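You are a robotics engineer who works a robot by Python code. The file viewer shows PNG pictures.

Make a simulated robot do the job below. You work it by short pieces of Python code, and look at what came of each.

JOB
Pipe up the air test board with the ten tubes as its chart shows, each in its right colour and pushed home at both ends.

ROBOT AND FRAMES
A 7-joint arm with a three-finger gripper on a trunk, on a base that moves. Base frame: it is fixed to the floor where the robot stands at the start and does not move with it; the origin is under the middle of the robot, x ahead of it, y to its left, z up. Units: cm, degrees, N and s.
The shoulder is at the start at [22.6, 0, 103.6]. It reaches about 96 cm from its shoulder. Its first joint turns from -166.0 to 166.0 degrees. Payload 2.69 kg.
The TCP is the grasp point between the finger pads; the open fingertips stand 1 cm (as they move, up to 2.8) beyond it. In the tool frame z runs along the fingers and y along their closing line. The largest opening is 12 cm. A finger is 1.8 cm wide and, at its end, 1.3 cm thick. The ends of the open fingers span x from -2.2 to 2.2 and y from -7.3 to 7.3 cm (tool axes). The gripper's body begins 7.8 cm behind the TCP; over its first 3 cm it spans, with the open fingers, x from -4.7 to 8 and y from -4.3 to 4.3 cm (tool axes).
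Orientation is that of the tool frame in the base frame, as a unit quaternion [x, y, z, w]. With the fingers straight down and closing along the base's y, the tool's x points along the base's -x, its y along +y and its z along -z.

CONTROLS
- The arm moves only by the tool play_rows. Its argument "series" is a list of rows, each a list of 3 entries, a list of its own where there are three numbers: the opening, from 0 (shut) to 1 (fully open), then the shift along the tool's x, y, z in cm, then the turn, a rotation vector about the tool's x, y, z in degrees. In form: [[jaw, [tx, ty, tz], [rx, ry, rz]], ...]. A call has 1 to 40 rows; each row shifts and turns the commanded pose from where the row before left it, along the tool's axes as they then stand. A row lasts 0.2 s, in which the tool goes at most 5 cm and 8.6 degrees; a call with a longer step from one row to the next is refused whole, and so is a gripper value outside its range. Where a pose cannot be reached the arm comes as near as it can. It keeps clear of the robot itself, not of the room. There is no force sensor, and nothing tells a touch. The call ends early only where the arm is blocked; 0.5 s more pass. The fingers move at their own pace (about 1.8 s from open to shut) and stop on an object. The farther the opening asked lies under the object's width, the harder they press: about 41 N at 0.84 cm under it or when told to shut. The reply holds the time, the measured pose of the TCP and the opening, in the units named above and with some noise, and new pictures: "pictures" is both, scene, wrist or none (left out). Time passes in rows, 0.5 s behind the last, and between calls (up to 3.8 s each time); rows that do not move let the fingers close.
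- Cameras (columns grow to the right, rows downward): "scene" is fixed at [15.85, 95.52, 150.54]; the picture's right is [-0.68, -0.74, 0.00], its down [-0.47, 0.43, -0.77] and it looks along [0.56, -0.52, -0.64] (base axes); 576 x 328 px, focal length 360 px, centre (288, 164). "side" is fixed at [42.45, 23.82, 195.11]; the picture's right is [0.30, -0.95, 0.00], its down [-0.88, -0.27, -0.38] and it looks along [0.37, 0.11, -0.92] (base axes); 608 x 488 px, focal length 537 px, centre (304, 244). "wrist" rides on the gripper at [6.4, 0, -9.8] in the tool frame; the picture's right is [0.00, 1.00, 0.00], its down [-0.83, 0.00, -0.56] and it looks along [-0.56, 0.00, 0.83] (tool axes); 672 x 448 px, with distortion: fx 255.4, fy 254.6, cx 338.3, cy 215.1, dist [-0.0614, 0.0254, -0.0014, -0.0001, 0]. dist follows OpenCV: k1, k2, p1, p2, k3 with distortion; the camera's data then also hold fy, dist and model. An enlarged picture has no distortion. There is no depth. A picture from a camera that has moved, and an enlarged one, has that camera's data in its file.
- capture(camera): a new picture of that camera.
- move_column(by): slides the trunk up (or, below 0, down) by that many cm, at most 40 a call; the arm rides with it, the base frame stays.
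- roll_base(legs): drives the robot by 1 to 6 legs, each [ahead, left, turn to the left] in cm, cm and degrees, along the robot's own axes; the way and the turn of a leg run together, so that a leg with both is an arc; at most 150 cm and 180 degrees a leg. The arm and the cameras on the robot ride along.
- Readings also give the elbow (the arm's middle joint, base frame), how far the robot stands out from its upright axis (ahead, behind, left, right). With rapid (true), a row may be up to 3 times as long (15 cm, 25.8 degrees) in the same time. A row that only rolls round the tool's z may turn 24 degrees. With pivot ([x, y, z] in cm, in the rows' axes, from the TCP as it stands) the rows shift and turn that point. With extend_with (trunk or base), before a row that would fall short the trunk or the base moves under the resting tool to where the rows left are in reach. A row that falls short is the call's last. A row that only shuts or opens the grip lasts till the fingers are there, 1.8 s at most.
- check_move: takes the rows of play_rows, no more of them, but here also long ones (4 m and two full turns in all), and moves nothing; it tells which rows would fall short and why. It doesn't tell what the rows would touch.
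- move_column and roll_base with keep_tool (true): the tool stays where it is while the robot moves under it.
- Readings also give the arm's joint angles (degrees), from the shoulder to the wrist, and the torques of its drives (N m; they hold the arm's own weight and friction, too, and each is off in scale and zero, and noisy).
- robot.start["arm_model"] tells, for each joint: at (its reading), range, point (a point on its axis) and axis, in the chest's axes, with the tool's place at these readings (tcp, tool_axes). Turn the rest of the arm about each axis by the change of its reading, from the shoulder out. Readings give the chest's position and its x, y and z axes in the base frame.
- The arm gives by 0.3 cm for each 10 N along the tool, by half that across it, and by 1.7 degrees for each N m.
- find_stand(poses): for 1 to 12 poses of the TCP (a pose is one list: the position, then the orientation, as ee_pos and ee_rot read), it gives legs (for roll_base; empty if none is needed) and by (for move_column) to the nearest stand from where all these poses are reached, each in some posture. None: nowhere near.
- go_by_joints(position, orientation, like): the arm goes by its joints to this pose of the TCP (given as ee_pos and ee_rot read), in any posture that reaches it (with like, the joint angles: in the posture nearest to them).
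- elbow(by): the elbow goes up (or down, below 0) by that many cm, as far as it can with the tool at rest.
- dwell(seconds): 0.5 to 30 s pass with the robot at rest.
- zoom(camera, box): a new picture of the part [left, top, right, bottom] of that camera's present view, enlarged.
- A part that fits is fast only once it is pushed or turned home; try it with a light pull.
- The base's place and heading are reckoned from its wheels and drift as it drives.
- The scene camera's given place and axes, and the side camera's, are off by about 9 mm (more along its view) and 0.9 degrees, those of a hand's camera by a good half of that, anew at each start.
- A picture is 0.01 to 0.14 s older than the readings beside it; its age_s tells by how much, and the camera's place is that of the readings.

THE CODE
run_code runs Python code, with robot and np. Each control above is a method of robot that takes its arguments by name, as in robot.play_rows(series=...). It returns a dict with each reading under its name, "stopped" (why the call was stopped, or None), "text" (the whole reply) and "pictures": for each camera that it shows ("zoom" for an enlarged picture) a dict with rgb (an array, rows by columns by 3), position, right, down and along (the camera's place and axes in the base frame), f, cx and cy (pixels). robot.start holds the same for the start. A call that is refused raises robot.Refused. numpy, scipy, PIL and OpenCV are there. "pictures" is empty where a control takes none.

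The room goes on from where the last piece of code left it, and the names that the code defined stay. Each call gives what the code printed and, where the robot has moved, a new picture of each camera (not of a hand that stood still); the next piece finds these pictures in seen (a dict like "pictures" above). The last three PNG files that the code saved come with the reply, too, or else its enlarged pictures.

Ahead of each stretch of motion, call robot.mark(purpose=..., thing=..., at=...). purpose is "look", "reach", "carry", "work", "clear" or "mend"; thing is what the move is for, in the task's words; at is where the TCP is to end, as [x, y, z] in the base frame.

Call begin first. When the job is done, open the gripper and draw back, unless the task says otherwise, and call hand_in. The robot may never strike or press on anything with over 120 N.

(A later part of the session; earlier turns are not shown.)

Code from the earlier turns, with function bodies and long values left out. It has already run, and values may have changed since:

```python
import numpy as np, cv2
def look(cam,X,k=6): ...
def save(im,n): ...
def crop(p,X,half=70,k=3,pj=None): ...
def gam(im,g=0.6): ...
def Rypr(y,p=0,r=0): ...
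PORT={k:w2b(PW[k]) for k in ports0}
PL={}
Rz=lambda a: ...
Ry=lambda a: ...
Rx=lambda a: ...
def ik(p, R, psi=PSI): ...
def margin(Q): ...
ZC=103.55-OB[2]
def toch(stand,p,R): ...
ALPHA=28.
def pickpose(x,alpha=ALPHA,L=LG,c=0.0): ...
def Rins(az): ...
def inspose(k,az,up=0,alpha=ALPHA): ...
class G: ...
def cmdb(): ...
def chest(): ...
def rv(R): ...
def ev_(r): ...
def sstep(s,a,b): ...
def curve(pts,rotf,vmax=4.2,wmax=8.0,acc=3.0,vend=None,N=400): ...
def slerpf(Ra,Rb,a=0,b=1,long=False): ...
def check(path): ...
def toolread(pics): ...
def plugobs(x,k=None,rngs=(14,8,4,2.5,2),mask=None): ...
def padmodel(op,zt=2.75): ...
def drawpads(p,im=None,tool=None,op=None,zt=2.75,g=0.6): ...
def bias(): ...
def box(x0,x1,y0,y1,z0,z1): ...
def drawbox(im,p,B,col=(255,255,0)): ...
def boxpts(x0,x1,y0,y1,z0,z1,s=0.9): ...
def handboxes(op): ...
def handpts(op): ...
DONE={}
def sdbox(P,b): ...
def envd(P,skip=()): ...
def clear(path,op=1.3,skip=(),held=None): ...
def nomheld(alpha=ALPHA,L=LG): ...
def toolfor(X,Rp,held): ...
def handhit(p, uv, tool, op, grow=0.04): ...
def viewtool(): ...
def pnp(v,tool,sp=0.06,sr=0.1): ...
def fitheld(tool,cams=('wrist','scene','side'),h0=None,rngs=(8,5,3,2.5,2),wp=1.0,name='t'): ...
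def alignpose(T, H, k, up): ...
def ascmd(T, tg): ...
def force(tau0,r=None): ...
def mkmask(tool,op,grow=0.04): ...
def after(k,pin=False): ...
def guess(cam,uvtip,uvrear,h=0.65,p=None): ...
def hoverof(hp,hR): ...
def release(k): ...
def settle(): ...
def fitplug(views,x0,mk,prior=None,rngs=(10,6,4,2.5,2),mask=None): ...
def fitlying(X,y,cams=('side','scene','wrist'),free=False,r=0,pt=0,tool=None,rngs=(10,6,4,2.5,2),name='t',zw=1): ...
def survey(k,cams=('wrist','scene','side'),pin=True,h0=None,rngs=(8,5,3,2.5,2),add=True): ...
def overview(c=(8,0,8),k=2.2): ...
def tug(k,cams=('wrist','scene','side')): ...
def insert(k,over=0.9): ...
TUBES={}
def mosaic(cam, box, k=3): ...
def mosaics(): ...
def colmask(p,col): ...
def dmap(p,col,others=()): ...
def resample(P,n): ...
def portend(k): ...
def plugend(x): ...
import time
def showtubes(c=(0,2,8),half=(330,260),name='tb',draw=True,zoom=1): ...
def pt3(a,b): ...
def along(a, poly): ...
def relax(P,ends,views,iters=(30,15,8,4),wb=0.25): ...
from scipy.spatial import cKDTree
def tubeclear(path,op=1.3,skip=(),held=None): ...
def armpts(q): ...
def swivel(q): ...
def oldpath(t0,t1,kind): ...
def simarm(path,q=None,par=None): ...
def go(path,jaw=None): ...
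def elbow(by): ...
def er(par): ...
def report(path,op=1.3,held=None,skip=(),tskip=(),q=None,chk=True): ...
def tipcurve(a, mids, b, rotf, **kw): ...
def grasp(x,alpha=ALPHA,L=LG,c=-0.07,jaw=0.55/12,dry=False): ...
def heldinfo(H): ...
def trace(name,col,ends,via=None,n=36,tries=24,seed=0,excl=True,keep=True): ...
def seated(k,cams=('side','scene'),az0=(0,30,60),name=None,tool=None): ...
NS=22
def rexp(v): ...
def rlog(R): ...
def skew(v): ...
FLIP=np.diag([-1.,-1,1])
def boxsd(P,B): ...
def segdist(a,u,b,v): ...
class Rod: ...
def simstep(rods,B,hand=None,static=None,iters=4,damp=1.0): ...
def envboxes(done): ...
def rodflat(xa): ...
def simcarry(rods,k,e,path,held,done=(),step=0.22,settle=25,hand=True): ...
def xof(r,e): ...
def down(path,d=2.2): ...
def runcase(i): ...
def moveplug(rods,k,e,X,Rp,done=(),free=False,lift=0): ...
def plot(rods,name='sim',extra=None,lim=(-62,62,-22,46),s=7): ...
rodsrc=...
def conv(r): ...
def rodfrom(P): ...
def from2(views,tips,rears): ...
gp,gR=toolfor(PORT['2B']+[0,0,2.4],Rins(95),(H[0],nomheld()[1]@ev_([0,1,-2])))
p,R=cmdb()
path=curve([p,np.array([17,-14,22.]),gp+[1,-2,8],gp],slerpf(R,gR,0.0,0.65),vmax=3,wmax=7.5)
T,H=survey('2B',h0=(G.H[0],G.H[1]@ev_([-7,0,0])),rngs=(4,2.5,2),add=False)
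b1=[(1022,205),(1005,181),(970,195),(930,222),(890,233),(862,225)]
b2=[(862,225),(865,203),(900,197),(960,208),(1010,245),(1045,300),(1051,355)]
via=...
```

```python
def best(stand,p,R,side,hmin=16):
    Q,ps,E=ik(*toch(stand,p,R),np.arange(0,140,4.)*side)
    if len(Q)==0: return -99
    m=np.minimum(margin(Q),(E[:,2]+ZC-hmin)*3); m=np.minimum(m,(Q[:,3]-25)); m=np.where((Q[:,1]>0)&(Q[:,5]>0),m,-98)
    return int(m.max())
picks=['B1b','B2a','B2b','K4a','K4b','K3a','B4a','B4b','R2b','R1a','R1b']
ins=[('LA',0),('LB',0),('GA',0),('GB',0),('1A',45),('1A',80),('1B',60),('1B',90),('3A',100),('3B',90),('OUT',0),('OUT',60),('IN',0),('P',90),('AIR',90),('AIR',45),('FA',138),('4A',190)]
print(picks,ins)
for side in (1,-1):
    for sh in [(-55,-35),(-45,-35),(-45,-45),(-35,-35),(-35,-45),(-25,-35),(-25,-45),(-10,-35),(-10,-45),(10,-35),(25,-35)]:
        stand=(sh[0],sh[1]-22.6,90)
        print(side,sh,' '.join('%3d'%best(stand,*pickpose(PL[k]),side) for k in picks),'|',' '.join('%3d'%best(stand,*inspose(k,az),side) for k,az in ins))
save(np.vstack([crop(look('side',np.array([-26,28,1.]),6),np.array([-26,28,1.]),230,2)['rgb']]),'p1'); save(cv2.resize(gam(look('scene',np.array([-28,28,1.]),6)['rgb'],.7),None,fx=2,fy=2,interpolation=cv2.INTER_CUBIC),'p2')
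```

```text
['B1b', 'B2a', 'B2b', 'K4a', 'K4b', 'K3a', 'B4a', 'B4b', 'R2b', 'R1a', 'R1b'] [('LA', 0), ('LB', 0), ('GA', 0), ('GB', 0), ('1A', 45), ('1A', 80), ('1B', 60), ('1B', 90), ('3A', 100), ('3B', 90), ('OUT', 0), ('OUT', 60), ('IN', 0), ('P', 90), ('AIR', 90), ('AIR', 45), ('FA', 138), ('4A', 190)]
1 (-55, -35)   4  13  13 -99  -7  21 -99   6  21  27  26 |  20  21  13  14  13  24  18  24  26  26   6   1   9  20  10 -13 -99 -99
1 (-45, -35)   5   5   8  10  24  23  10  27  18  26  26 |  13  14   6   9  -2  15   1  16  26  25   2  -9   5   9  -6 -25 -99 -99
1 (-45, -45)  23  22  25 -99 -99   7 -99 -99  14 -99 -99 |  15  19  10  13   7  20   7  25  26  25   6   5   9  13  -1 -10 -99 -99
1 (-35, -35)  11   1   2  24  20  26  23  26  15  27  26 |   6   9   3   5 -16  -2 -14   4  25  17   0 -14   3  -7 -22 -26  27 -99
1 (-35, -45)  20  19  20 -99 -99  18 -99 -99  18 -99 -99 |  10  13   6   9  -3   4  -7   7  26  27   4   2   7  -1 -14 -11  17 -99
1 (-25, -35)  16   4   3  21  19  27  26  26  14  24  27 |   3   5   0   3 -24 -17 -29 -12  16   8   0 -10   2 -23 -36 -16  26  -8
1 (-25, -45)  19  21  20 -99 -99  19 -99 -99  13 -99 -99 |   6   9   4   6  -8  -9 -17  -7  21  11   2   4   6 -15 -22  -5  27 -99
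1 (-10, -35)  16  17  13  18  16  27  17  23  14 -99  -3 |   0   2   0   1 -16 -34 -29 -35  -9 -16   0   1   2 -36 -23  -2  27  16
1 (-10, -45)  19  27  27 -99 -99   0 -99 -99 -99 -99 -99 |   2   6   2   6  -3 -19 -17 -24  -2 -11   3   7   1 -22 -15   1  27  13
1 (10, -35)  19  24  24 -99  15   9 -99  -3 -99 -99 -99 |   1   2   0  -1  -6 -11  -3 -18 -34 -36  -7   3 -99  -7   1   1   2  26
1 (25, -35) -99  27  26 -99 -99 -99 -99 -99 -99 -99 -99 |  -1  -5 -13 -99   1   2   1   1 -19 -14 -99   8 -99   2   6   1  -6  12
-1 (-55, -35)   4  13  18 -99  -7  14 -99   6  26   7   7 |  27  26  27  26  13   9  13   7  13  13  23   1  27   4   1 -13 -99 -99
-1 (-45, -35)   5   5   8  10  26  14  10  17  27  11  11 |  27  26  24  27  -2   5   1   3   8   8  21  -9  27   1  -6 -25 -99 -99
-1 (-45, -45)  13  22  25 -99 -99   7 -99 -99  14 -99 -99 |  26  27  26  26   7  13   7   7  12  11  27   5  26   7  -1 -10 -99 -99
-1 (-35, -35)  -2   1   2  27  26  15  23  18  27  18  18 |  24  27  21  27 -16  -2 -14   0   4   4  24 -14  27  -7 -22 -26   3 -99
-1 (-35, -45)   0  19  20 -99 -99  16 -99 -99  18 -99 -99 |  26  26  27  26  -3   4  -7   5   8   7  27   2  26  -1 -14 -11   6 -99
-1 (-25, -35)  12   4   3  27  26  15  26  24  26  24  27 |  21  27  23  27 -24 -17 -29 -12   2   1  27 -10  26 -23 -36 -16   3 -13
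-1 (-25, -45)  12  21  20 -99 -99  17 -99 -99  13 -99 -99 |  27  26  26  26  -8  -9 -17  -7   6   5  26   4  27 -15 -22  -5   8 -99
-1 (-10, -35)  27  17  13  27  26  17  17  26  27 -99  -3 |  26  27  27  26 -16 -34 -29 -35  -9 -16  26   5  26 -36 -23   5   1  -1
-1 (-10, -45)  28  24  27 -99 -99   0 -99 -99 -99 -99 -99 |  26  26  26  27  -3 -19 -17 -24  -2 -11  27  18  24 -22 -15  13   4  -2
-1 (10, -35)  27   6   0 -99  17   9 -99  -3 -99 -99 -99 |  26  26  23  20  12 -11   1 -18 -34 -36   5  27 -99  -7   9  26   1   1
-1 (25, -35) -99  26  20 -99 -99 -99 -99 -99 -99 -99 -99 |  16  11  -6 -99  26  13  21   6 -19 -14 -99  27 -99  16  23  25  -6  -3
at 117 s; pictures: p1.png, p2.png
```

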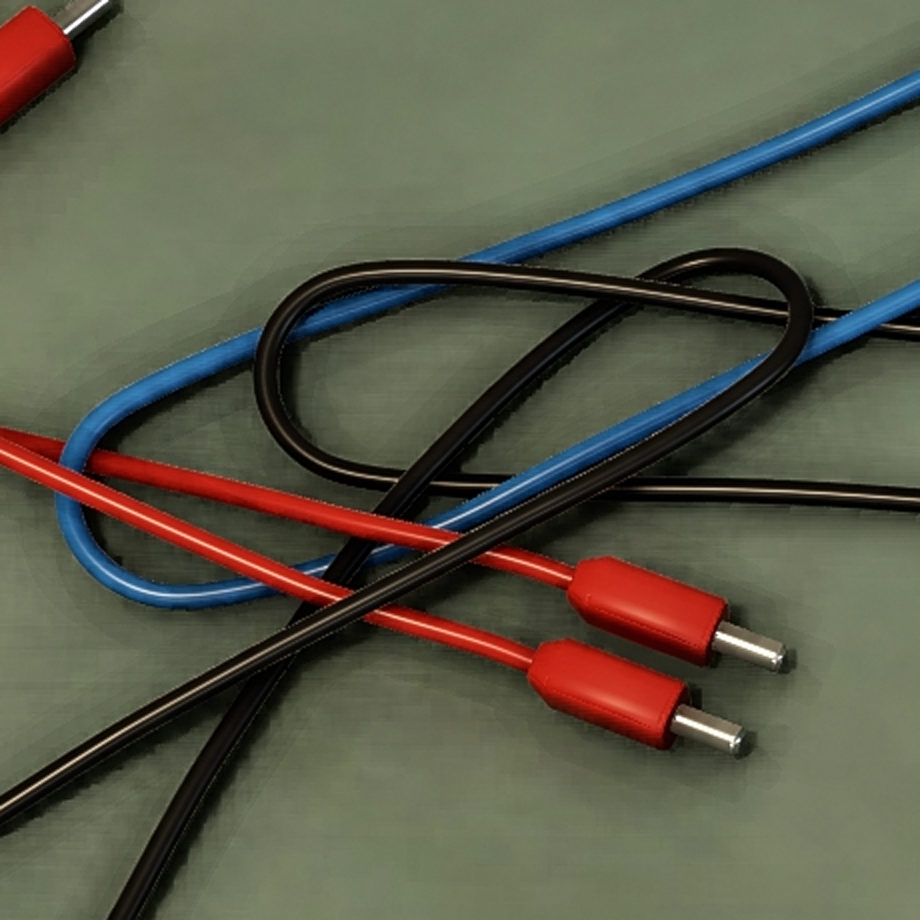

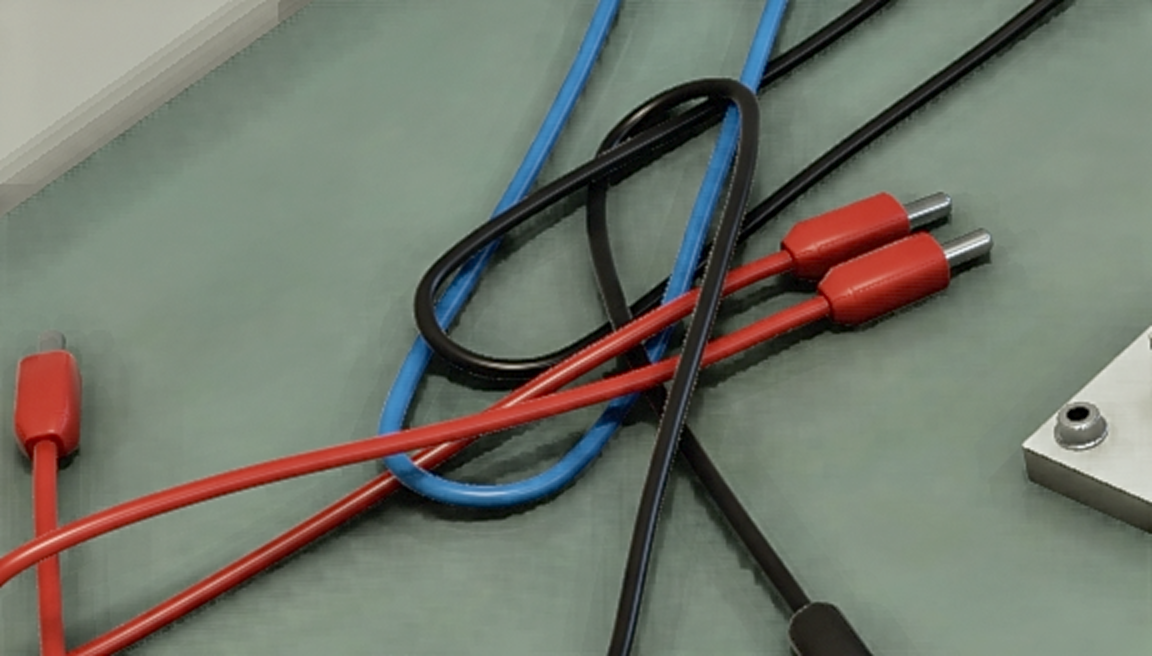

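```python
PILE={
'K3':('K3a','K3b',[(-32,22.3,1.3),(-28.5,24.6,2.1),(-25.5,26.4,2.2),(-22,28.7,2.0),(-19.6,31,1.7),(-20,32.7,1.1),(-21.6,32.9,.5),(-23.5,31.6,.25),(-26,29,.6),(-27,27.6,.8),(-28,26,.8),(-29.5,23.3,.45),(-31.3,19.5,.45)]),
'K4':('K4b','K4a',[(-14,27.3,.4),(-20,27.6,.25),(-24,27.7,.25),(-27,27.8,.25),(-29.3,28.5,.4),(-30.2,30.4,.8),(-29.3,32.1,.9),(-27,32.6,.85),(-23,32.2,.8),(-19,31.5,.3),(-14,31.1,.4)]),
'B4':('B4a','B4b',[(-20,35.6,.4),(-26,32.9,.25),(-30,31.2,.25),(-33,29.6,.6),(-33.9,27.5,.85),(-33,25.7,.6),(-31,25.2,.3),(-28.3,25.9,.25),(-26,26.8,.5),(-24,27.9,.8),(-19,30.9,.8)]),
'R1':('R1a','R1b',[(-43,34.3,.35),(-48,28.7,.25),(-52,24,.25),(-52.3,21.6,.25),(-50.5,20.5,.25),(-48,22,.25),(-44.5,27.3,.45),(-42,30.7,.8),(-39.5,33.8,.7)]),
'R2':('R2b','R2a',[(-28.3,25.1,1.6),(-31,26.3,1.9),(-35,28,2.6),(-40,29.8,3.6),(-43.5,30.8,3.3),(-44.3,31.3,1.8),(-43.5,31,.5),(-41.5,30.4,.25),(-37,29.2,.25),(-33.8,28.5,.3),(-30,27.5,.9),(-27.5,26.8,1.35),(-25.5,26.2,1.2)])}
PT={}
for k,(a,b,via) in PILE.items():
    ea,eb=plugend(PL[a]),plugend(PL[b]); P=resample(np.array([ea[0],*via,eb[0]]),45); print(k,np.linalg.norm(np.diff(P,axis=0),axis=1).sum().round(1)); PT[k]=P
keep=dict(TUBES); TUBES.update(PT); showtubes((-28,28,1),half=(330,220)); TUBES.clear(); TUBES.update(keep)
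```

```text
K3 43.3
K4 44.1
B4 44.1
R1 43.5
R2 44.7
at 117 s; pictures: tb.png
```

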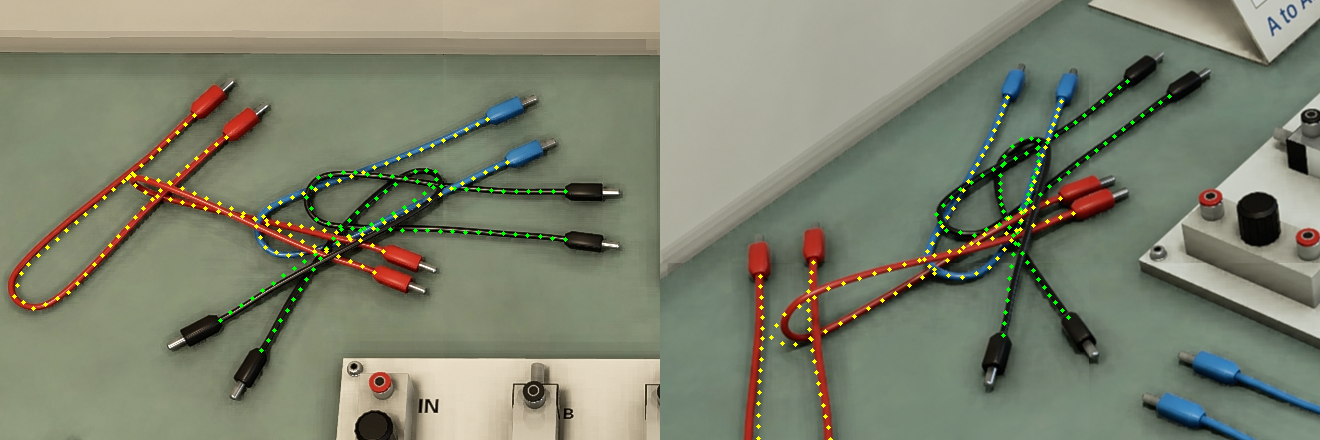

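```python
old=rodsrc[rodsrc.index("            for a in np.nonzero(pen>0)[0]:"):rodsrc.index("        dq=-np.linalg.solve")]
new='''            for a in np.nonzero(pen>0)[0]:
                nn=(pa[a]-pb[a])/(d[a]+1e-9); V=np.zeros((3,n*nd)); ka,kb=own[i[a]],own[j[a]]
                V[:,ka*nd:(ka+1)*nd]+=pj(NN[ka],pa[a][None],bi[i[a]][None])[0]; V[:,kb*nd:(kb+1)*nd]-=pj(NN[kb],pb[a][None],bi[j[a]][None])[0]
                fn=2500*pen[a]**2; rel=pa[a]-pb[a]-(A0[i[a]]+U0[i[a]]*s_[a]-A0[j[a]]-U0[j[a]]*t_[a]); rel-=nn*(rel@nn); w=par.get('mt',.35)*min(fn,40)/max(np.linalg.norm(rel),0.02); o=np.outer(nn,nn)
                z=np.nonzero(np.abs(V).sum(0))[0]; V=V[:,z]; gs[z]+=V.T@(-nn*fn+w*rel); Hs[np.ix_(z,z)]+=V.T@(o*5000*max(pen[a],0.04)+w*(np.eye(3)-o))@V
'''
rodsrc=rodsrc.replace(old,new).replace("        C=A+U/2;","        if it==0: A0,U0=A,U\n        C=A+U/2;")
_par=Rod.par; exec(rodsrc); Rod.par=_par
def rodpile(xa,xb,P):
    P=resample(P,NS+1); T=np.vstack([-Rypr(*xa[3:])[:,0],np.diff(P,axis=0),Rypr(*xb[3:])[:,0]]); T/=np.linalg.norm(T,axis=1)[:,None]; R=[Rypr(*xa[3:])@FLIP]
    for t in T[1:]:
        x=R[-1][:,0]; ax=np.cross(x,t); R.append(rexp(ax/(np.linalg.norm(ax)+1e-9)*np.arccos(np.clip(x@t,-1,1)))@R[-1])
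    R=np.array(R); b=sum(R[i].T@np.cross(R[i][:,0],R[i+1][:,0]) for i in range(9,14)); a=np.degrees(np.arctan2(-b[1],b[2]))
    return Rod(xa[:3],R@Rx(a))
PR={k:rodpile(PL[a],PL[b],PT[k]) for k,(a,b,_) in PILE.items()}
rs=list(PR.values()); B=envboxes(DONE); t0=time.time()
for i in range(40): simstep(rs,B,iters=3,damp=20 if i<25 else 2)
print(time.time()-t0); plot(rs,'sim0',extra=list(PT.values()),lim=(-58,0,10,46),s=14)
def pickscore(x,own=None,alpha=ALPHA):
    out=[]
    for r_ in {0,float(np.clip(x[5],-12,12)),-10,10}:
        xx=x.copy(); xx[5]=r_; hp,hR=pickpose(xx,alpha,c=0.05); e=clear([(hp,hR)],2.7,skip=('table',) if abs(x[4])<8 and r_==0 else ())[0]; t=tubeclear([(hp,hR)],2.7)[0]
        if own is not None:
            P=resample(own,60); P=P[np.linalg.norm(P-x[:3],axis=1)>9]; t=min(t,(round(cKDTree(P).query(handpts(2.7)@hR.T+hp)[0].min()-.25,1),'own'))
        out.append((e,t,r_))
    return max(out,key=lambda o:o[0][0])
def carrypath(start,k,az,lift=10,via=(),rot=(0.08,0.8),long=False,back=4,held=None,up=2.3,drop=4,**kw):
    p,R=start; gp,gR=toolfor(PORT[k]+[0,0,up],Rins(az),held or nomheld()); a=np.array([np.cos(np.radians(az)),np.sin(np.radians(az)),0])
    return curve([p,p+[0,0,lift],*[np.array(v,float) for v in via],gp-a*back+[0,0,drop],gp+[0,0,1],gp],slerpf(R,gR,*rot,long),**{**dict(vmax=3.2,wmax=7.8),**kw})
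def fixedrods(keys): return [rodfrom(TUBES[k]) for k in keys]
ROD0={'B1':rodflat(PL['B1a']),'B2':rodflat(PL['B2a'])}
t0=time.time(); ims=[]
for nm,e in (('B2a','a'),('B2b','b'),('B1a','a'),('B1b','b')):
    for k,az in (('LA',0),('1A',30),('1A',80)):
        rs=[ROD0[nm[:2]].copy()]+fixedrods(['B3']); pa=carrypath(pickpose(PL[nm]),k,az); simcarry(rs,0,e,down(pa),nomheld(),DONE)
        x=xof(rs[0],'b' if e=='a' else 'a'); print(nm,k,az,x.round(1),pickscore(x,rs[0].tube())); im=plot(rs,None,lim=(-50,15,-22,18),s=5)[:200,:325].copy(); cv2.putText(im,'%s %s %d'%(nm,k,az),(5,15),0,.5,(255,0,0)); ims.append(im)
save(np.vstack([np.hstack(ims[i*3:i*3+3]) for i in range(4)]),'sim'); print(time.time()-t0)
```

```text
1.6328163146972656
B2a LA 0 [-28.7   4.5   0.8 155.   26.2 -31.9] ((0.48, 'board'), (np.float64(3.5), 'own'), -10)
B2a 1A 30 [-28.    2.2   0.7 102.9   9.1  22.6] ((0.11, 'board'), (np.float64(5.5), 'own'), -10)
B2a 1A 80 [-21.9  -2.4   2.  127.7  -0.4 -36.8] ((0.19, 'airb'), (np.float64(5.6), 'own'), 10)
B2b LA 0 [-28.6   4.2   0.7 153.7  12.9   9.9] ((0.26, 'board'), (np.float64(5.5), 'own'), -10)
B2b 1A 30 [-30.1  -1.4   0.7 126.8  19.4  19. ] ((0.98, 'board'), (np.float64(5.7), 'own'), 0)
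B2b 1A 80 [-33.    0.6   0.6 134.9  17.4 -11.8] ((0.97, 'table'), (np.float64(5.6), 'own'), 0)
B1a LA 0 [-26.8   3.    0.8 163.3  27.4 -32.9] ((0.42, 'reg'), (np.float64(2.2), 'own'), 0)
B1a 1A 30 [-28.5  -6.3   2.3 147.1  16.6  -5.2] ((1.5, 'board'), (np.float64(5.7), 'own'), 0)
B1a 1A 80 [-27.6   7.    0.7 117.2  16.5  26.6] ((0.24, 'board'), (np.float64(5.5), 'own'), -10)
B1b LA 0 [-28.6   2.6   0.7 156.5  13.3  13.4] ((0.17, 'board'), (np.float64(5.5), 'own'), -10)
B1b 1A 30 [-30.5  -5.    0.7 136.1  20.3  12. ] ((1.17, 'table'), (np.float64(5.6), 'own'), 0)
B1b 1A 80 [-36.5  11.6   0.7 141.2   7.5 -37.3] ((3.53, 'knob'), (np.float64(5.5), 'own'), 0)
38.27509140968323
at 117 s; pictures: sim0.png, sim.png
```

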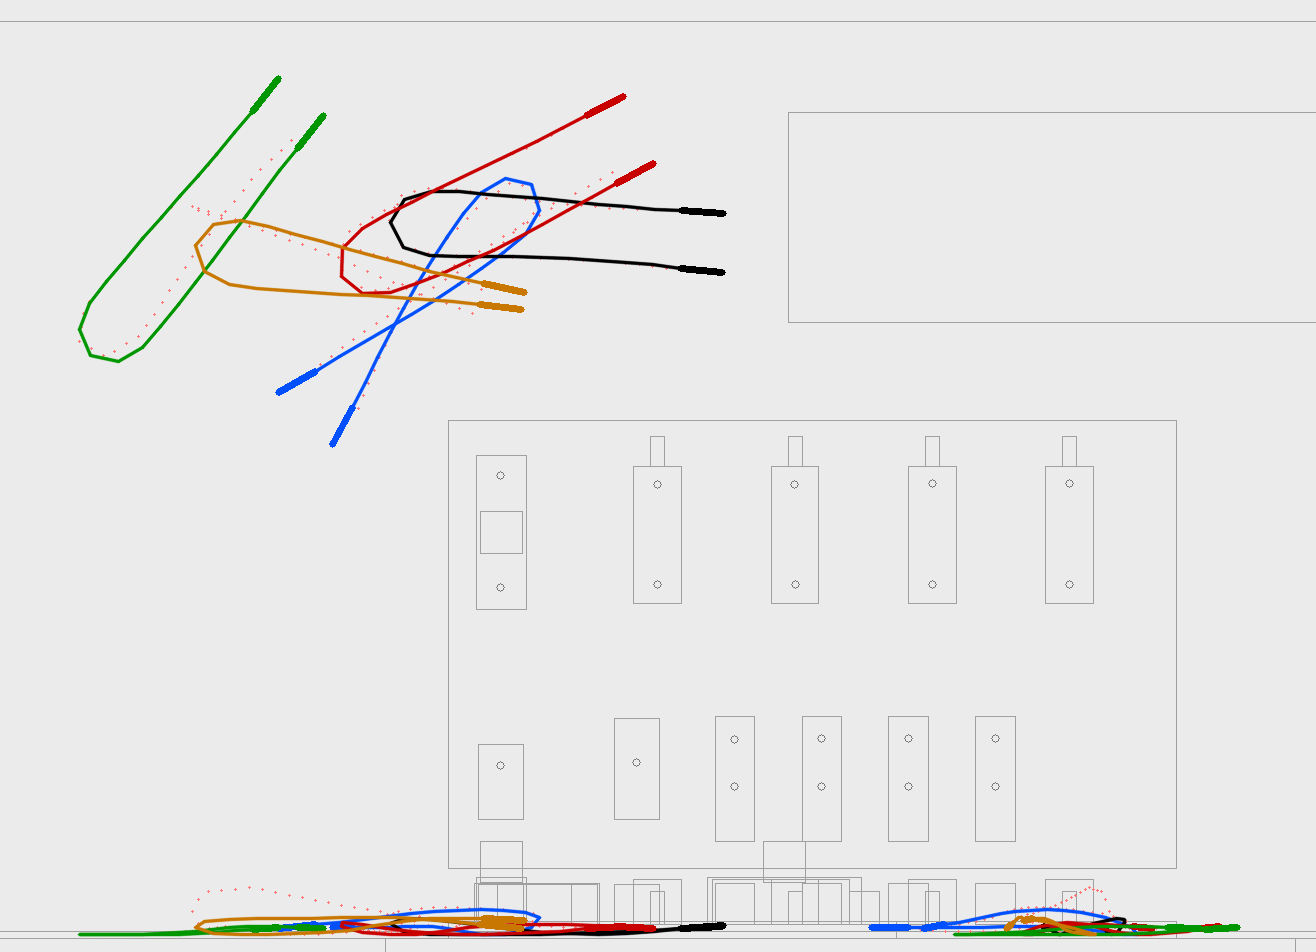

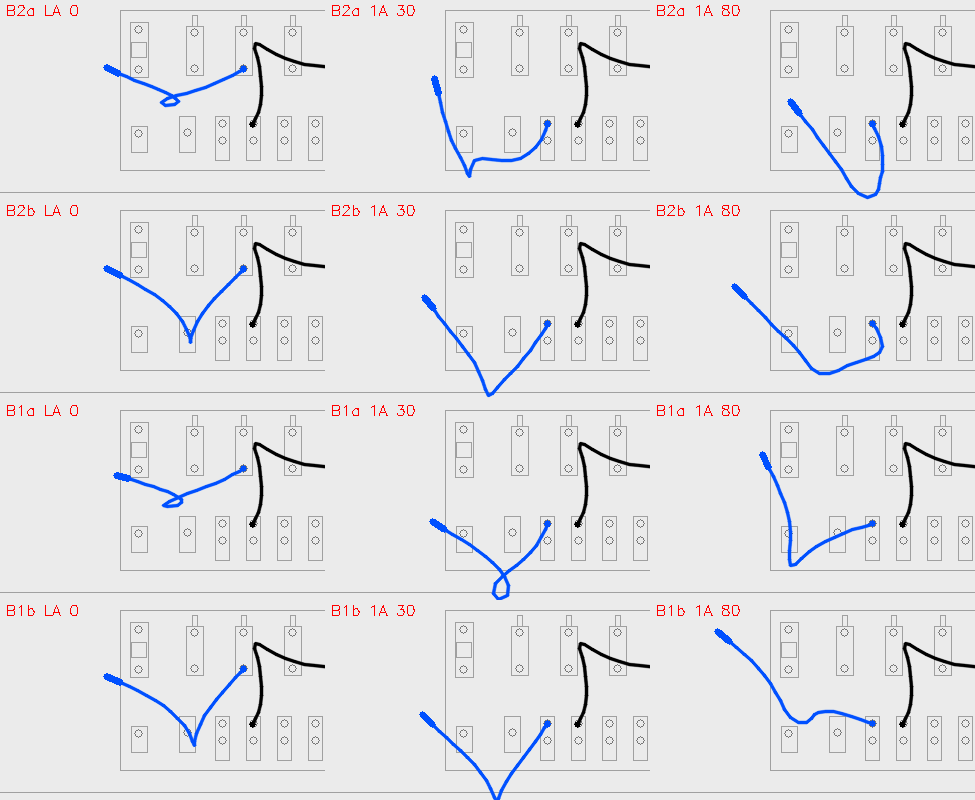

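```python
def rotvia(keys):
    # keys: [(s,R),...] piecewise turn with eased ends
    ss=np.array([k[0] for k in keys]); 
    def f(s):
        if s<=ss[0]: return keys[0][1]
        if s>=ss[-1]: return keys[-1][1]
        i=np.searchsorted(ss,s)-1; return slerpf(keys[i][1],keys[i+1][1],ss[i],ss[i+1])(s)
    return f
def yawpitch(R0,R1,dyaw,ys=(0.08,0.8),ps=(0.08,0.8)):
    # turn about the vertical by dyaw while the rest (mostly pitch) is eased in
    r=rv(R0.T@Rz(-dyaw)@R1); return lambda s:Rz(dyaw*sstep(s,*ys))@R0@ev_(r*sstep(s,*ps))
def movie(rods,k,e,path,held,done,n=6,lim=(-40,50,-35,25),s=4):
    ims=[]; idx=np.linspace(0,len(path)-1,n+1).round().astype(int)
    for a,b in zip(idx[:-1],idx[1:]):
        simcarry(rods,k,e,path[a:b+1],held,done,settle=3 if b<len(path)-1 else 25); im=plot(rods,None,lim=lim,s=s); ims.append(im[:,:int((lim[1]-lim[0])*s)].copy())
    return ims
rows=[]; t0=time.time()
for nm,e in (('B2a','a'),('B2b','b')):
    p,R=pickpose(PL[nm]); gp,gR=toolfor(PORT['FA']+[0,0,2.3],Rins(138),nomheld())
    pts=[p,p+[0,-3,22],(-15,-24,32),(25,-26,32),(46,-14,24),(30,-8,11),gp+[4,-3.5,0.5],gp]
    pa=curve(pts,yawpitch(R,gR,138-274.5,(0.1,0.6),(0.1,0.8)),vmax=4.2)
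    rs=[ROD0['B2'].copy()]+fixedrods(['B3','K2','K1']); ims=movie(rs,0,e,down(pa),nomheld(),DONE,n=8); rows+= [np.hstack(ims[:4]),np.hstack(ims[4:])]
    x=xof(rs[0],'b' if e=='a' else 'a'); print(nm,len(pa),x.round(1),pickscore(x,rs[0].tube()))
save(np.vstack(rows),'sim'); print(time.time()-t0)
```

```text
B2a 48 [ 26.4 -18.1   0.9 -40.   15.2  40.7] ((0.15, 'board'), (3.9, 'K2'), 12.0)
B2b 47 [   3.4  -11.8    2.4 -140.    52.3    6.5] ((-0.57, 'v0'), (0.4, 'K1'), -10)
34.817166328430176
at 117 s; pictures: sim.png
```

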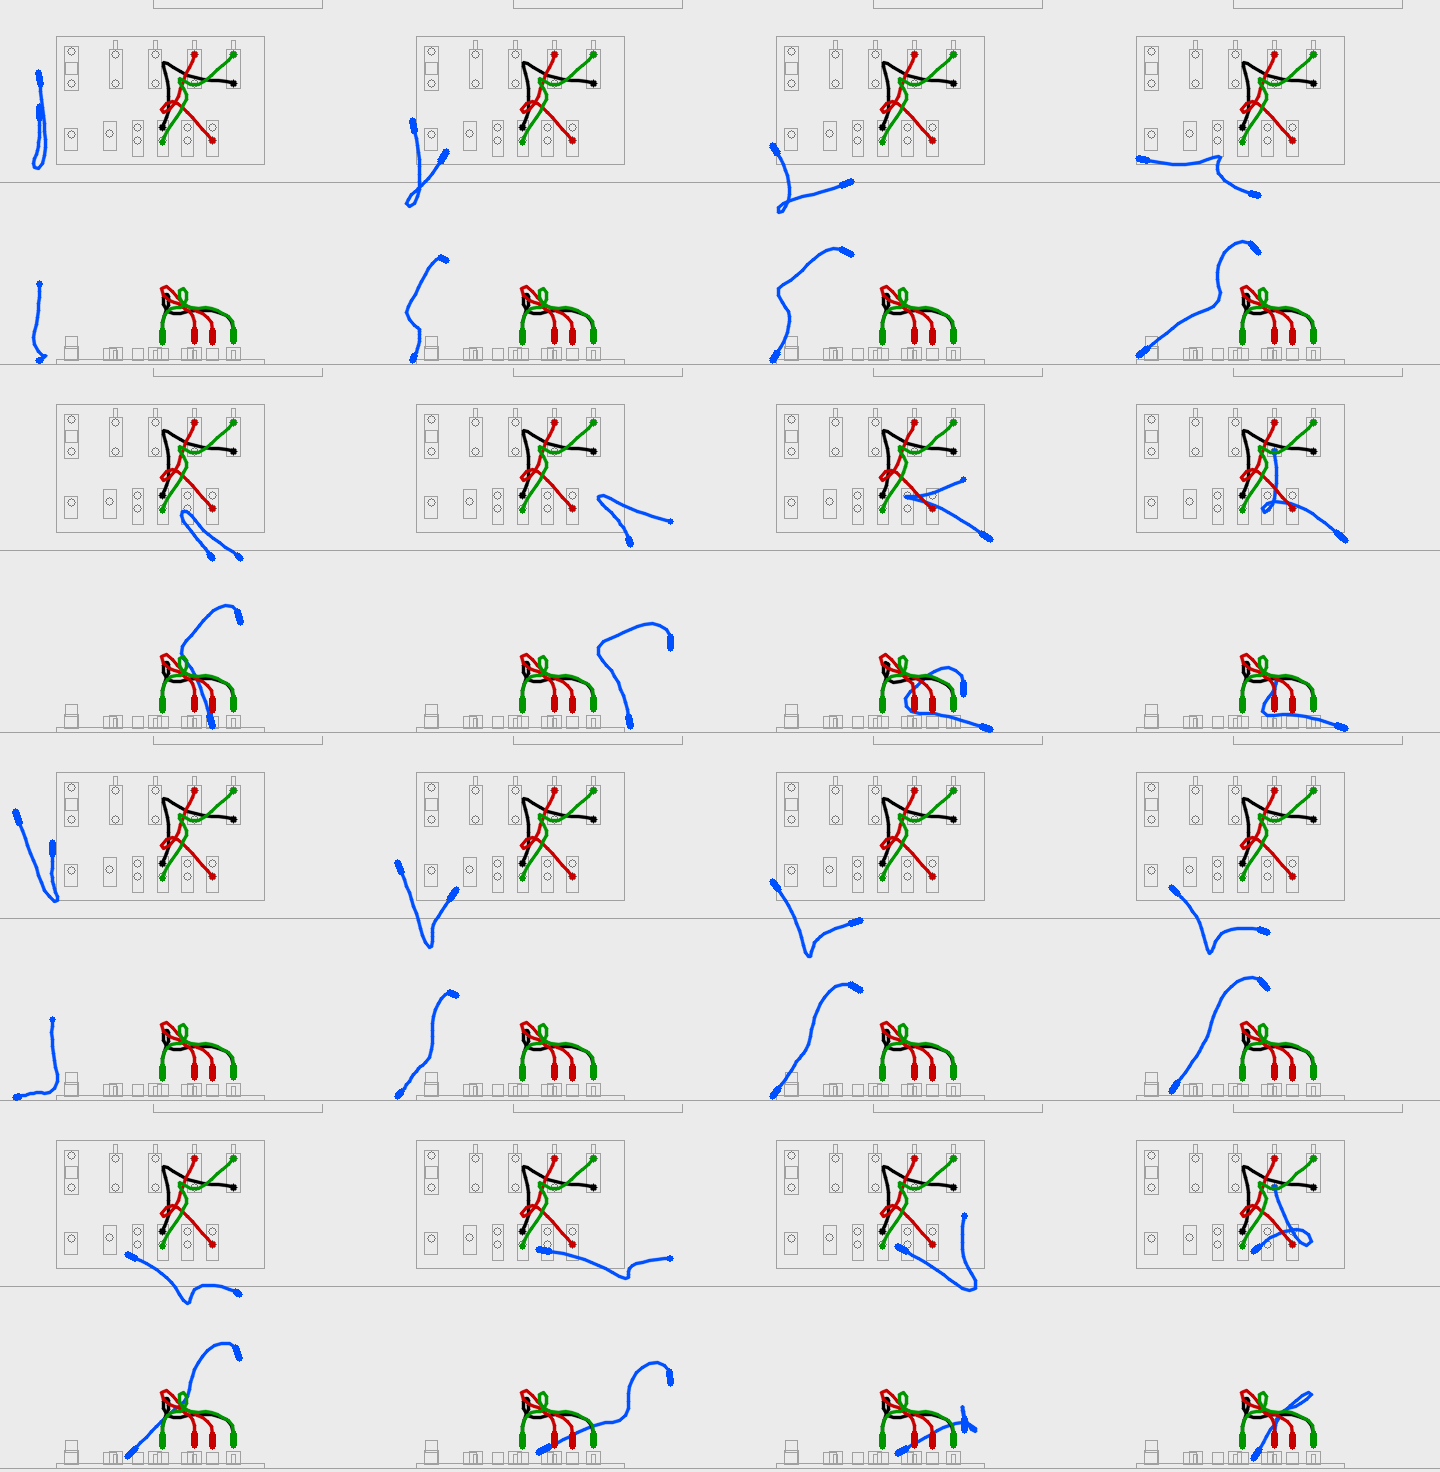

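```python
add='''            if STAT[0] is not None:
                dd,jj=STAT[0].query(PD:=np.vstack([N[:-1]+(N[1:]-N[:-1])*f for f in (.125,.375,.625,.875)]),distance_upper_bound=1.1); bb=np.tile(np.arange(NB),4); pen=np.where((bb==0)|(bb==NB-1),1.0,.7)-dd; ok=np.nonzero(pen>0)[0]
                if len(ok):
                    nn=(PD[ok]-STAT[0].data[jj[ok]])/dd[ok,None]; v=np.einsum('ni,nij->nj',nn,pj(N,PD[ok],bb[ok])); g-=v.T@(1200*pen[ok]**2); H+=v.T@(v*2400*np.maximum(pen[ok],.04)[:,None])
            for e_,(X,Rp) in r.fix.items():'''
rodsrc=rodsrc.replace("            for e_,(X,Rp) in r.fix.items():",add); STAT=[None]
_par=Rod.par; exec(rodsrc); Rod.par=_par
def setstatic(keys=None):
    keys=list(TUBES) if keys is None else keys; STAT[0]=cKDTree(np.vstack([resample(TUBES[k],200) for k in keys])) if keys else None
setstatic()
def hangstate(nm,e,top,az):
    p,R=pickpose(PL[nm]); gR=toolfor(np.zeros(3),Rins(az),nomheld())[1]; r=ROD0[nm[:2]].copy(); nat=PL[nm][3]+180
    s=STAT[0]; STAT[0]=None
    simcarry([r],0,e,curve([p,p+[0,0,30],p+[0,0,52]],yawpitch(R,gR,az-nat,(.3,1),(.1,1))),nomheld(),DONE,settle=60); STAT[0]=s
    d=np.array(top)-(p+[0,0,52]); r.p0+=d; r.fix={e:r.plug(e)}; return r,gR
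for nm,e in (('B2a','a'),('B2b','b')):
    r,gR=hangstate(nm,e,(0,0,52),138); N=r.nodes(); print(nm,'low',N[:,2].min().round(1),'loose',xof(r,'b' if e=='a' else 'a').round(1),'apex',N[12].round(1))
HS={(nm,az):hangstate(nm,e,(0,0,52),az) for nm,e in (('B2a','a'),('B2b','b')) for az in (200,160,120,90)}
rng=np.random.default_rng(0); RES=[]; t0=time.time()
def faroute(c):
    r,R=HS[c['nm'],c['az0']]; r=r.copy(); top=np.array([c['u'],c['v'],40.]); r.p0+=top-[0,0,52]; e=c['nm'][-1]; r.fix={e:r.plug(e)}
    gp,gR=toolfor(PORT['FA']+[0,0,2.3],Rins(c['az']),nomheld()); a=Rz(c['az'])[:,0]
    pa=curve([top,top+[c['du'],c['dv'],-15],gp-a*c['back']+[0,0,c['h']],gp-a*5+[0,0,.5],gp],yawpitch(R,gR,c['az']-c['az0'],(0.2,0.8)),vmax=4)
    return r,e,pa
while time.time()-t0<200:
    c=dict(nm=rng.choice(['B2a','B2b']),az0=int(rng.choice([200,160,120,90])),u=rng.uniform(40,58),v=rng.uniform(-14,8),du=rng.uniform(-8,3),dv=rng.uniform(-5,5),back=rng.uniform(14,24),h=rng.uniform(1,8),az=138)
    r,e,pa=faroute(c); simcarry([r],0,e,down(pa),nomheld(),DONE); x=xof(r,'b' if e=='a' else 'a'); RES.append((c,r,x))
print(len(RES))
ims=[]
for i,(c,r,x) in enumerate(RES[:48]):
    im=plot([r],None,extra=list(TUBES.values()),lim=(-8,52,-24,20),s=3)[:132,:180].copy(); cv2.putText(im,'%d %s %d %d,%d'%(i,c['nm'],c['az0'],c['u'],c['v']),(2,10),0,.35,(255,0,0)); ims.append(im)
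while len(ims)%8: ims.append(ims[0]*0)
save(np.vstack([np.hstack(ims[i:i+8]) for i in range(0,len(ims),8)]),'sim')
```

```text
B2a low 26.9 loose [-5.5 -1.3 26.9 41.2 66.5 -2. ] apex [-15.7 -10.1  47.6]
B2b low 26.9 loose [   0.8    5.6   26.9 -126.4   66.5    1.5] apex [ 8.6 16.4 47.6]
156
at 117 s; pictures: sim.png
```

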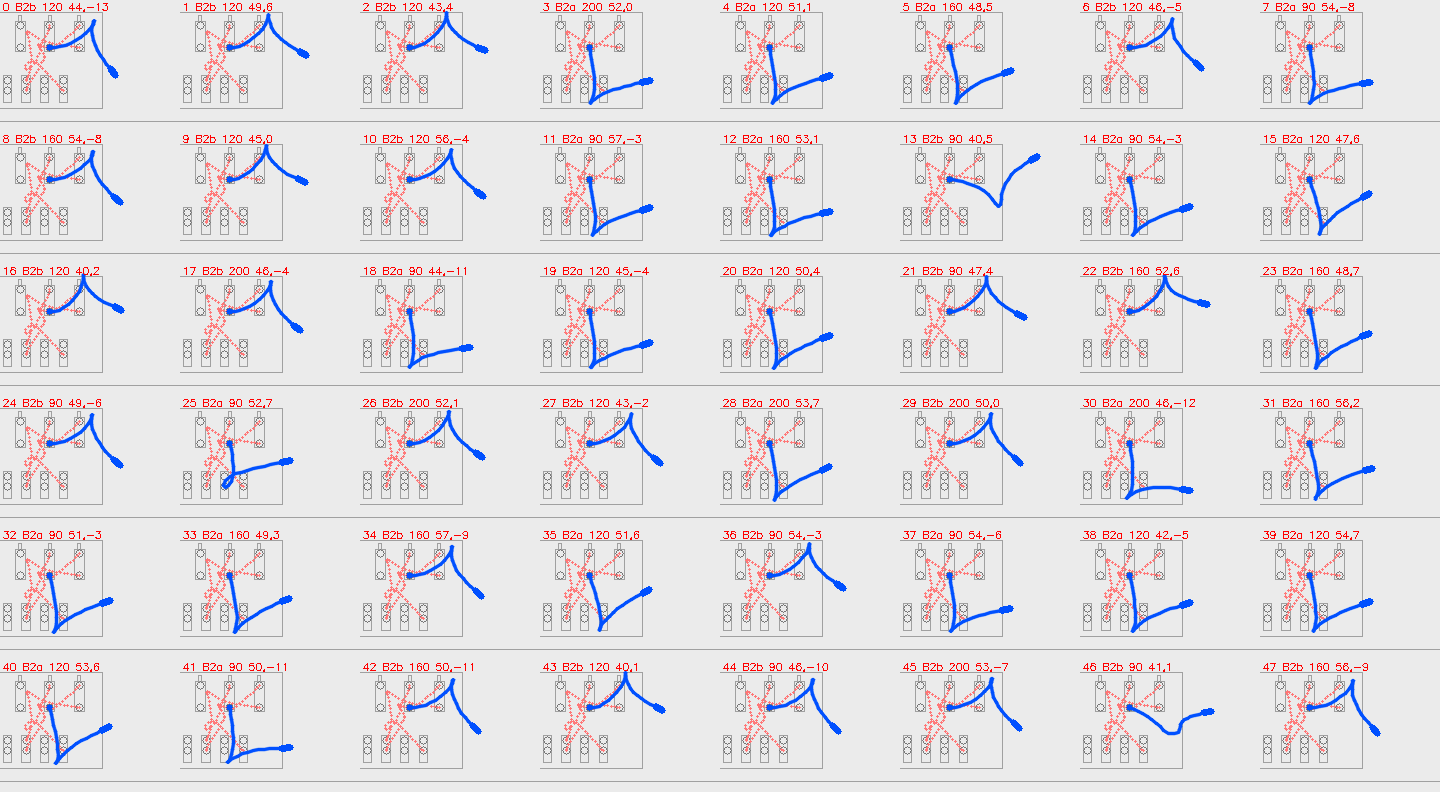

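```python
ims=[]
for i in (24,29,9):
    c,r,x=RES[i]; print({k:(round(v,1) if isinstance(v,float) else v) for k,v in c.items()},x.round(1),pickscore(x,r.tube()))
    r=r.copy(); moveplug([r],0,'b',PORT['FA'],Rins(138),DONE); x=xof(r,'a'); a=plot([r],None,extra=list(TUBES.values()),lim=(-8,42,-22,20),s=7)
    xx=x.copy(); xx[5]=np.clip(x[5],-10,10); pa=carrypath(pickpose(xx),'4A',192,lift=8,back=7,drop=3); simcarry([r],0,'a',down(pa),nomheld(),DONE)
    ims.append(np.hstack([a,plot([r],None,extra=list(TUBES.values()),lim=(-8,42,-22,20),s=7)]))
save(np.vstack(ims),'sim')
for az in (170,180,190,200,210): print(az,clear([toolfor(PORT['4A'],Rins(az),nomheld())],2.7,skip=('4A','v13')),tubeclear([toolfor(PORT['4A']+[0,0,h],Rins(az),nomheld()) for h in(0,2.3)],2.7))
for az in (125,132,138,145): print(az,clear([toolfor(PORT['FA'],Rins(az),nomheld())],2.7,skip=('FA','c8')),tubeclear([toolfor(PORT['FA']+[0,0,h],Rins(az),nomheld()) for h in(0,2.3)],2.7))
```

```text
{'nm': np.str_('B2b'), 'az0': 90, 'u': 49.2, 'v': -6.4, 'du': 2.9, 'dv': -1.8, 'back': 15.8, 'h': 7.2, 'az': 138} [ 32.1  -3.    0.6 -42.3  18.2  24.4] ((1.02, 'table'), (4.9, 'B3'), 0)
{'nm': np.str_('B2b'), 'az0': 200, 'u': 50.4, 'v': -0.8, 'du': 2.6, 'dv': -4.3, 'back': 19.0, 'h': 6.2, 'az': 138} [ 32.2  -2.4   0.7 -40.5  18.6  26. ] ((1.04, 'table'), (4.8, 'B3'), 0)
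{'nm': np.str_('B2b'), 'az0': 120, 'u': 45.4, 'v': 0.8, 'du': -5.8, 'dv': 4.4, 'back': 17.7, 'h': 1.7, 'az': 138} [ 33.9   3.3   0.7 -23.2  20.1  37.2] ((1.15, 'table'), (np.float64(4.7), 'own'), 0)
170 [(-0.06, '4B')] [(0.8, 'K2'), (0.4, 'K2')]
180 [(-0.01, '4B')] [(1.0, 'K2'), (0.5, 'K2')]
190 [(0.12, '4B')] [(1.2, 'K2'), (0.7, 'K2')]
200 [(0.46, '4B')] [(1.5, 'K2'), (1.1, 'K2')]
210 [(0.89, '4B')] [(1.8, 'K2'), (1.5, 'K2')]
125 [(1.52, '4B')] [(0.4, 'K2'), (0.6, 'K2')]
132 [(1.98, '4B')] [(1.9, 'K2'), (0.9, 'B3')]
138 [(2.6, 'SA')] [(1.6, 'B3'), (0.6, 'B3')]
145 [(1.73, 'SA')] [(1.0, 'B3'), (0.1, 'B3')]
at 117 s; pictures: sim.png
```

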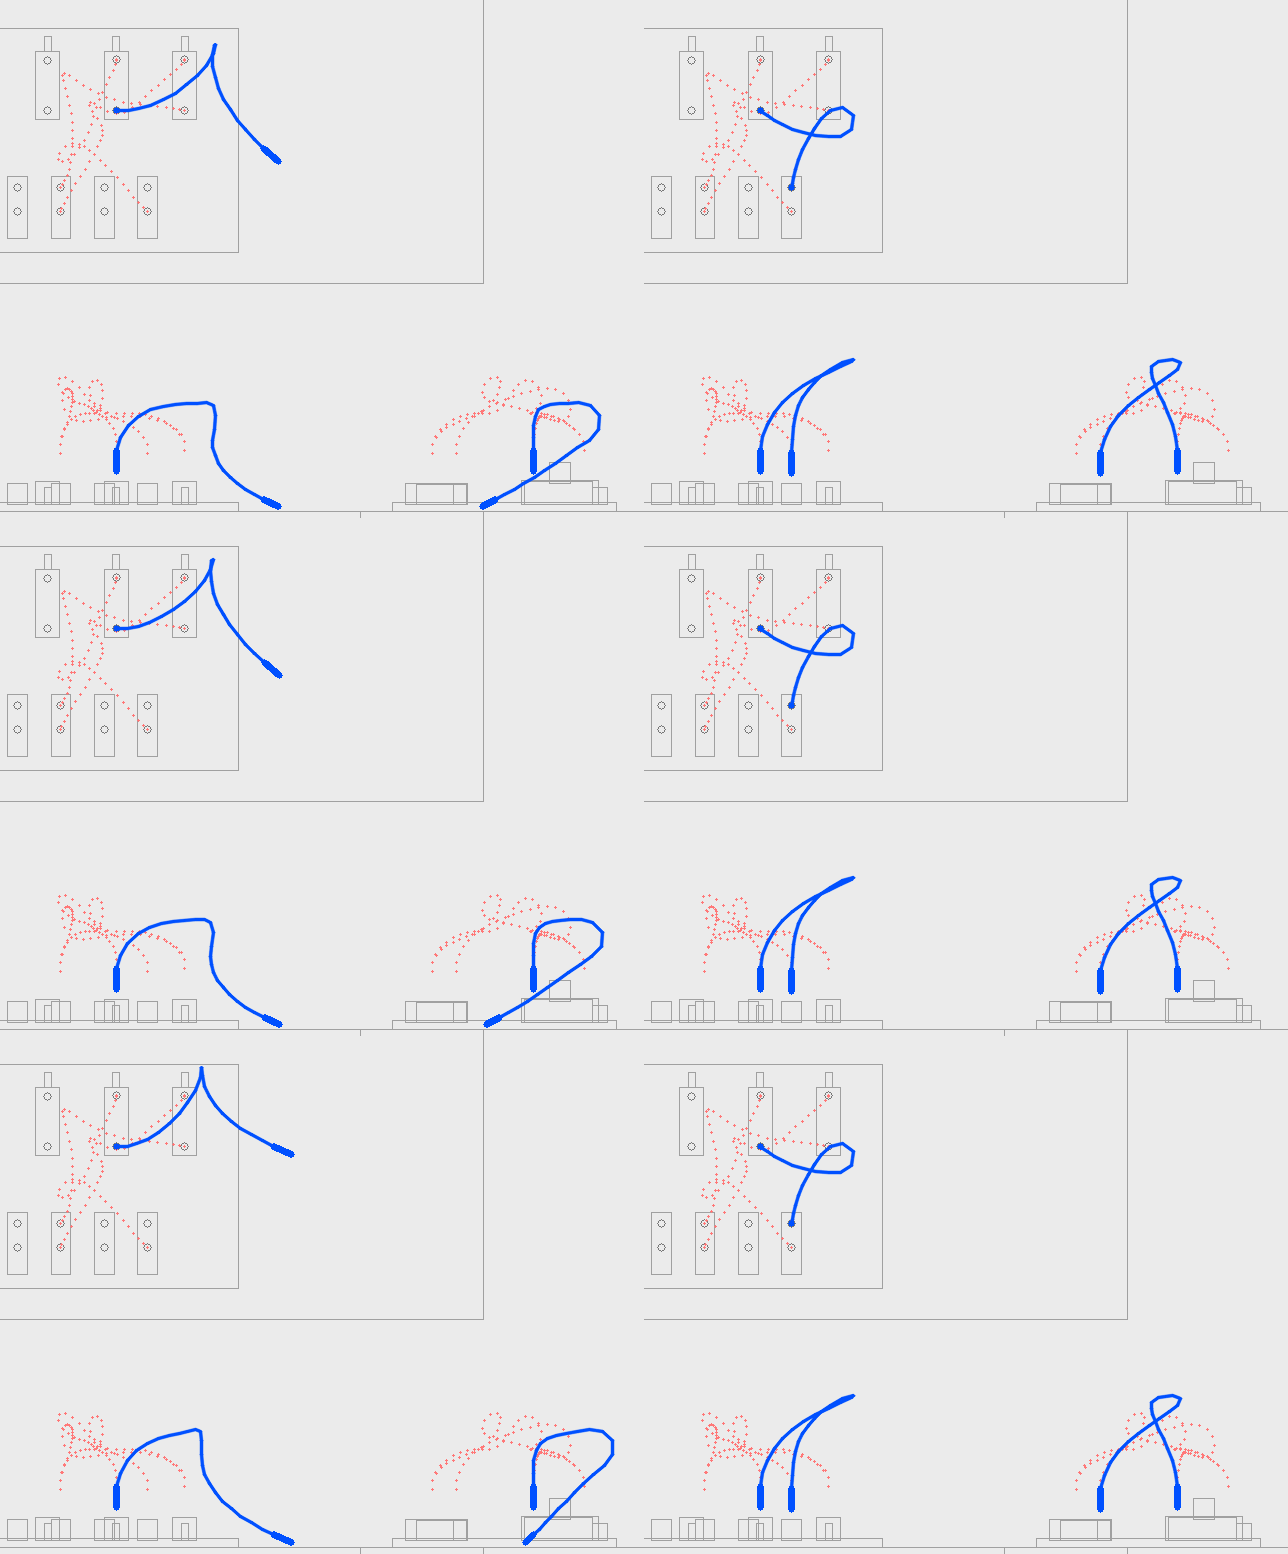

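```python
def dpmargin(stand,path,side=1,flip=False,hmin=16,ps=np.arange(-10,141,6.),ret=False):
    # best least joint margin over smooth elbow paths, in one wrist branch
    val=None; Qp=None; back=[]; allQ=[]
    for p,R in path:
        Q,s,E=ik(*toch(stand,p,R),ps*side)
        if len(Q)==0: return (-99,None) if ret else -99
        n=len(ps); Q=Q.reshape(4,n,7); sel=(Q[:,:,1]>0)&((Q[:,:,5]<0) if flip else (Q[:,:,5]>0)); Q=Q[sel.argmax(0),np.arange(n)]; E=E[:n]
        m=np.minimum(np.minimum(margin(Q),(E[:,2]+ZC-hmin)*3),Q[:,3]-20)
        if val is None: val=m
        else:
            ok=np.abs(Q[:,None]-Qp[None]).max(-1)<45; M=np.where(ok,val[None]-np.abs(ps[:,None]-ps[None])*1e-3,-90); back.append(M.argmax(1)); val=np.minimum(m,M.max(1))
        Qp=Q; allQ.append(Q)
    if not ret: return float(val.max())
    i=val.argmax(); out=[allQ[-1][i]]
    for b,Q in zip(back[::-1],allQ[-2::-1]): i=b[i]; out.append(Q[i])
    return float(val.max()),np.array(out[::-1])
def fapath(start,az0=125,v1=4,H=47,held=None):
    p,R=start; held=held or nomheld(); gp,gR=toolfor(PORT['FA']+[0,0,2.3],Rins(136),held); a=Rz(136)[:,0]; mR=toolfor(np.zeros(3),Rins(az0),held)[1]
    pts=[p,p+[0,0,26],(-28,v1+2,H),(0,v1+3,H+2),(25,v1,H+1),(47,-2,H-4),(45,-4,25),gp-a*17+[0,0,5],gp-a*5+[0,0,.5],gp]
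    f1=yawpitch(R,mR,az0-274.5,(0.12,0.62),(0.08,0.5)); f2=slerpf(mR,gR,0.66,0.9)
    return curve(pts,lambda s:f1(s) if s<0.64 else f2(s),vmax=4.4,wmax=8)
x2=np.array([32.2,-2.4,.7,-40,18,0]); pb=carrypath(pickpose(x2),'4A',205,lift=8,back=7,drop=3)
for az0,v1 in ((125,4),(110,8),(140,8)):
    pa=fapath(pickpose(PL['B2b']),az0,v1); print(az0,v1,len(pa))
    for v in (-34,-40,-46): print(v,[(u,round(dpmargin((u,v-22.6,90),pa[::2])),round(dpmargin((u,v-22.6,90),pb[::2]))) for u in (-5,3,10,17)])
```

```text
125 4 53
-34 [(-5, -9, 7), (3, -9, 15), (10, -10, 19), (17, -99, 18)]
-40 [(-5, -14, 5), (3, -14, 13), (10, -99, 19), (17, -99, 19)]
-46 [(-5, -99, -1), (3, -99, 11), (10, -99, 18), (17, -99, 19)]
110 8 55
-34 [(-5, -11, 7), (3, -11, 15), (10, -11, 19), (17, -99, 18)]
-40 [(-5, -99, 5), (3, -99, 13), (10, -99, 19), (17, -99, 19)]
-46 [(-5, -99, -1), (3, -99, 11), (10, -99, 18), (17, -99, 19)]
140 8 52
-34 [(-5, -99, 7), (3, -12, 15), (10, -99, 19), (17, -99, 18)]
-40 [(-5, -99, 5), (3, -99, 13), (10, -99, 19), (17, -99, 19)]
-46 [(-5, -99, -1), (3, -99, 11), (10, -99, 18), (17, -99, 19)]
at 117 s; pictures: none, as the robot has not moved
```

```python
def Rtool(az,el,held=None):
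    # tool attitude: forward heading az, tool axis el degrees below level (118 = pick, 28 = insert)
    return Rz(az)@Ry(el-28)@toolfor(np.zeros(3),Rins(0),nomheld())[1]
print(rv(Rtool(274.55,118).T@pickpose(PL['B2b'])[1]))
from scipy.interpolate import PchipInterpolator
def keyrot(R0,R1,ss,azs,els):
    fa=PchipInterpolator(ss,azs); fe=PchipInterpolator(ss,els); e0=rv(Rtool(azs[0],els[0]).T@R0); e1=rv(Rtool(azs[-1],els[-1]).T@R1)
    def f(s):
        s=float(np.clip(s,ss[0],ss[-1])); w=sstep(s,ss[0],ss[-1]); return Rtool(float(fa(s)),float(fe(s)))@ev_(e0*(1-w)+e1*w)
    return f
def fapath(start,y,held=None,**kw):
    p,R=start; held=held or nomheld(); gp,gR=toolfor(PORT['FA']+[0,0,2.3],Rins(136),held); a=Rz(136)[:,0]; H=46
    pts=[p,p+[0,0,24],(-29,y[0],H-1),(0,y[1],H+2),(24,y[2],H+1),(45,-3,H-4),(44,-5,25),gp-a*17+[0,0,5],gp-a*5+[0,0,.5],gp]
    return curve(pts,keyrot(R,gR,[0.02,0.04,0.2,0.35,0.5,0.68,0.88,0.9],[274.5,274.5,y[3],y[4],y[5],y[6],136,136],[118,118,y[7],y[8],y[9],y[10],28,28]),**{**dict(vmax=4.4,wmax=8),**kw})
y=np.array([6,6,4,225,180,150,125,65,35,28,28,6,-38.]); sc=np.array([4,4,4,15,15,15,10,12,10,8,6,4,3])
def obj(y):
    if y[12]>-33 or max(y[:3])>12 or min(y[7:11])<15: return -200
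    pa=fapath(pickpose(PL['B2b']),y,N=60); st_=(y[11],y[12]-22.6,90); return min(dpmargin(st_,pa[::2],ps=np.arange(10,131,8.)),dpmargin(st_,pb[::4],ps=np.arange(10,131,8.)))-len(pa)*0.1
f=obj(y); t0=time.time(); rng=np.random.default_rng(0); n=0
while time.time()-t0<60:
    y2=y+sc*rng.normal(size=13)*(rng.random(13)<0.4)*0.7; f2=obj(y2); n+=1
    if f2>f: y,f=y2,f2
print(n,f,y.round(0)); yFA=y.copy(); pa=fapath(pickpose(PL['B2b']),y); m,Q=dpmargin((y[11],y[12]-22.6,90),pa,ret=True); print(len(pa),m); print(np.c_[[p for p,R in pa],Q][::4].round(0))
```

```text
[ 0.01  0.04 -0.  ]
2975 7.859407645202804 [  8.   2.  -0. 153. 155. 147. 140.  15.  23.  24.  27.   5. -46.]
56 12.482023429521476
[[ -31.    4.    4.    8.   95.  -90.   97. -113.   87.  -94.]
 [ -31.    5.   14.    3.  104.  -83.   85.  -97.   97.  -94.]
 [ -31.    5.   19.   -2.  111.  -89.   62.  -72.  101.  -85.]
 [ -31.    5.   22.    2.  109.  -84.   56.  -58.   98.  -68.]
 [ -30.    5.   26.   18.  109.  -81.   72.  -46.   76.  -47.]
 [ -30.    5.   29.   33.  107.  -77.   95.  -52.   44.  -23.]
 [ -27.    6.   38.   42.  109.  -70.  106.  -80.   29.   15.]
 [ -13.    5.   46.   54.  110.  -55.   96.  -53.   53.  -10.]
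 [   3.    2.   47.   75.  111.  -55.   93.  -32.   62.  -29.]
 [  20.    0.   47.   89.  112.  -60.   82.  -22.   73.  -44.]
 [  37.   -2.   43.   90.  111.  -68.   60.  -21.   90.  -58.]
 [  43.   -5.   29.   99.  103.  -79.   70.  -22.   84.  -70.]
 [  30.   -7.   19.  113.   94.  -81.  109.  -32.   60.  -62.]
 [  15.   -2.   12.  104.   89.  -88.  125.  -54.   38.  -41.]]
at 117 s; pictures: none, as the robot has not moved
```

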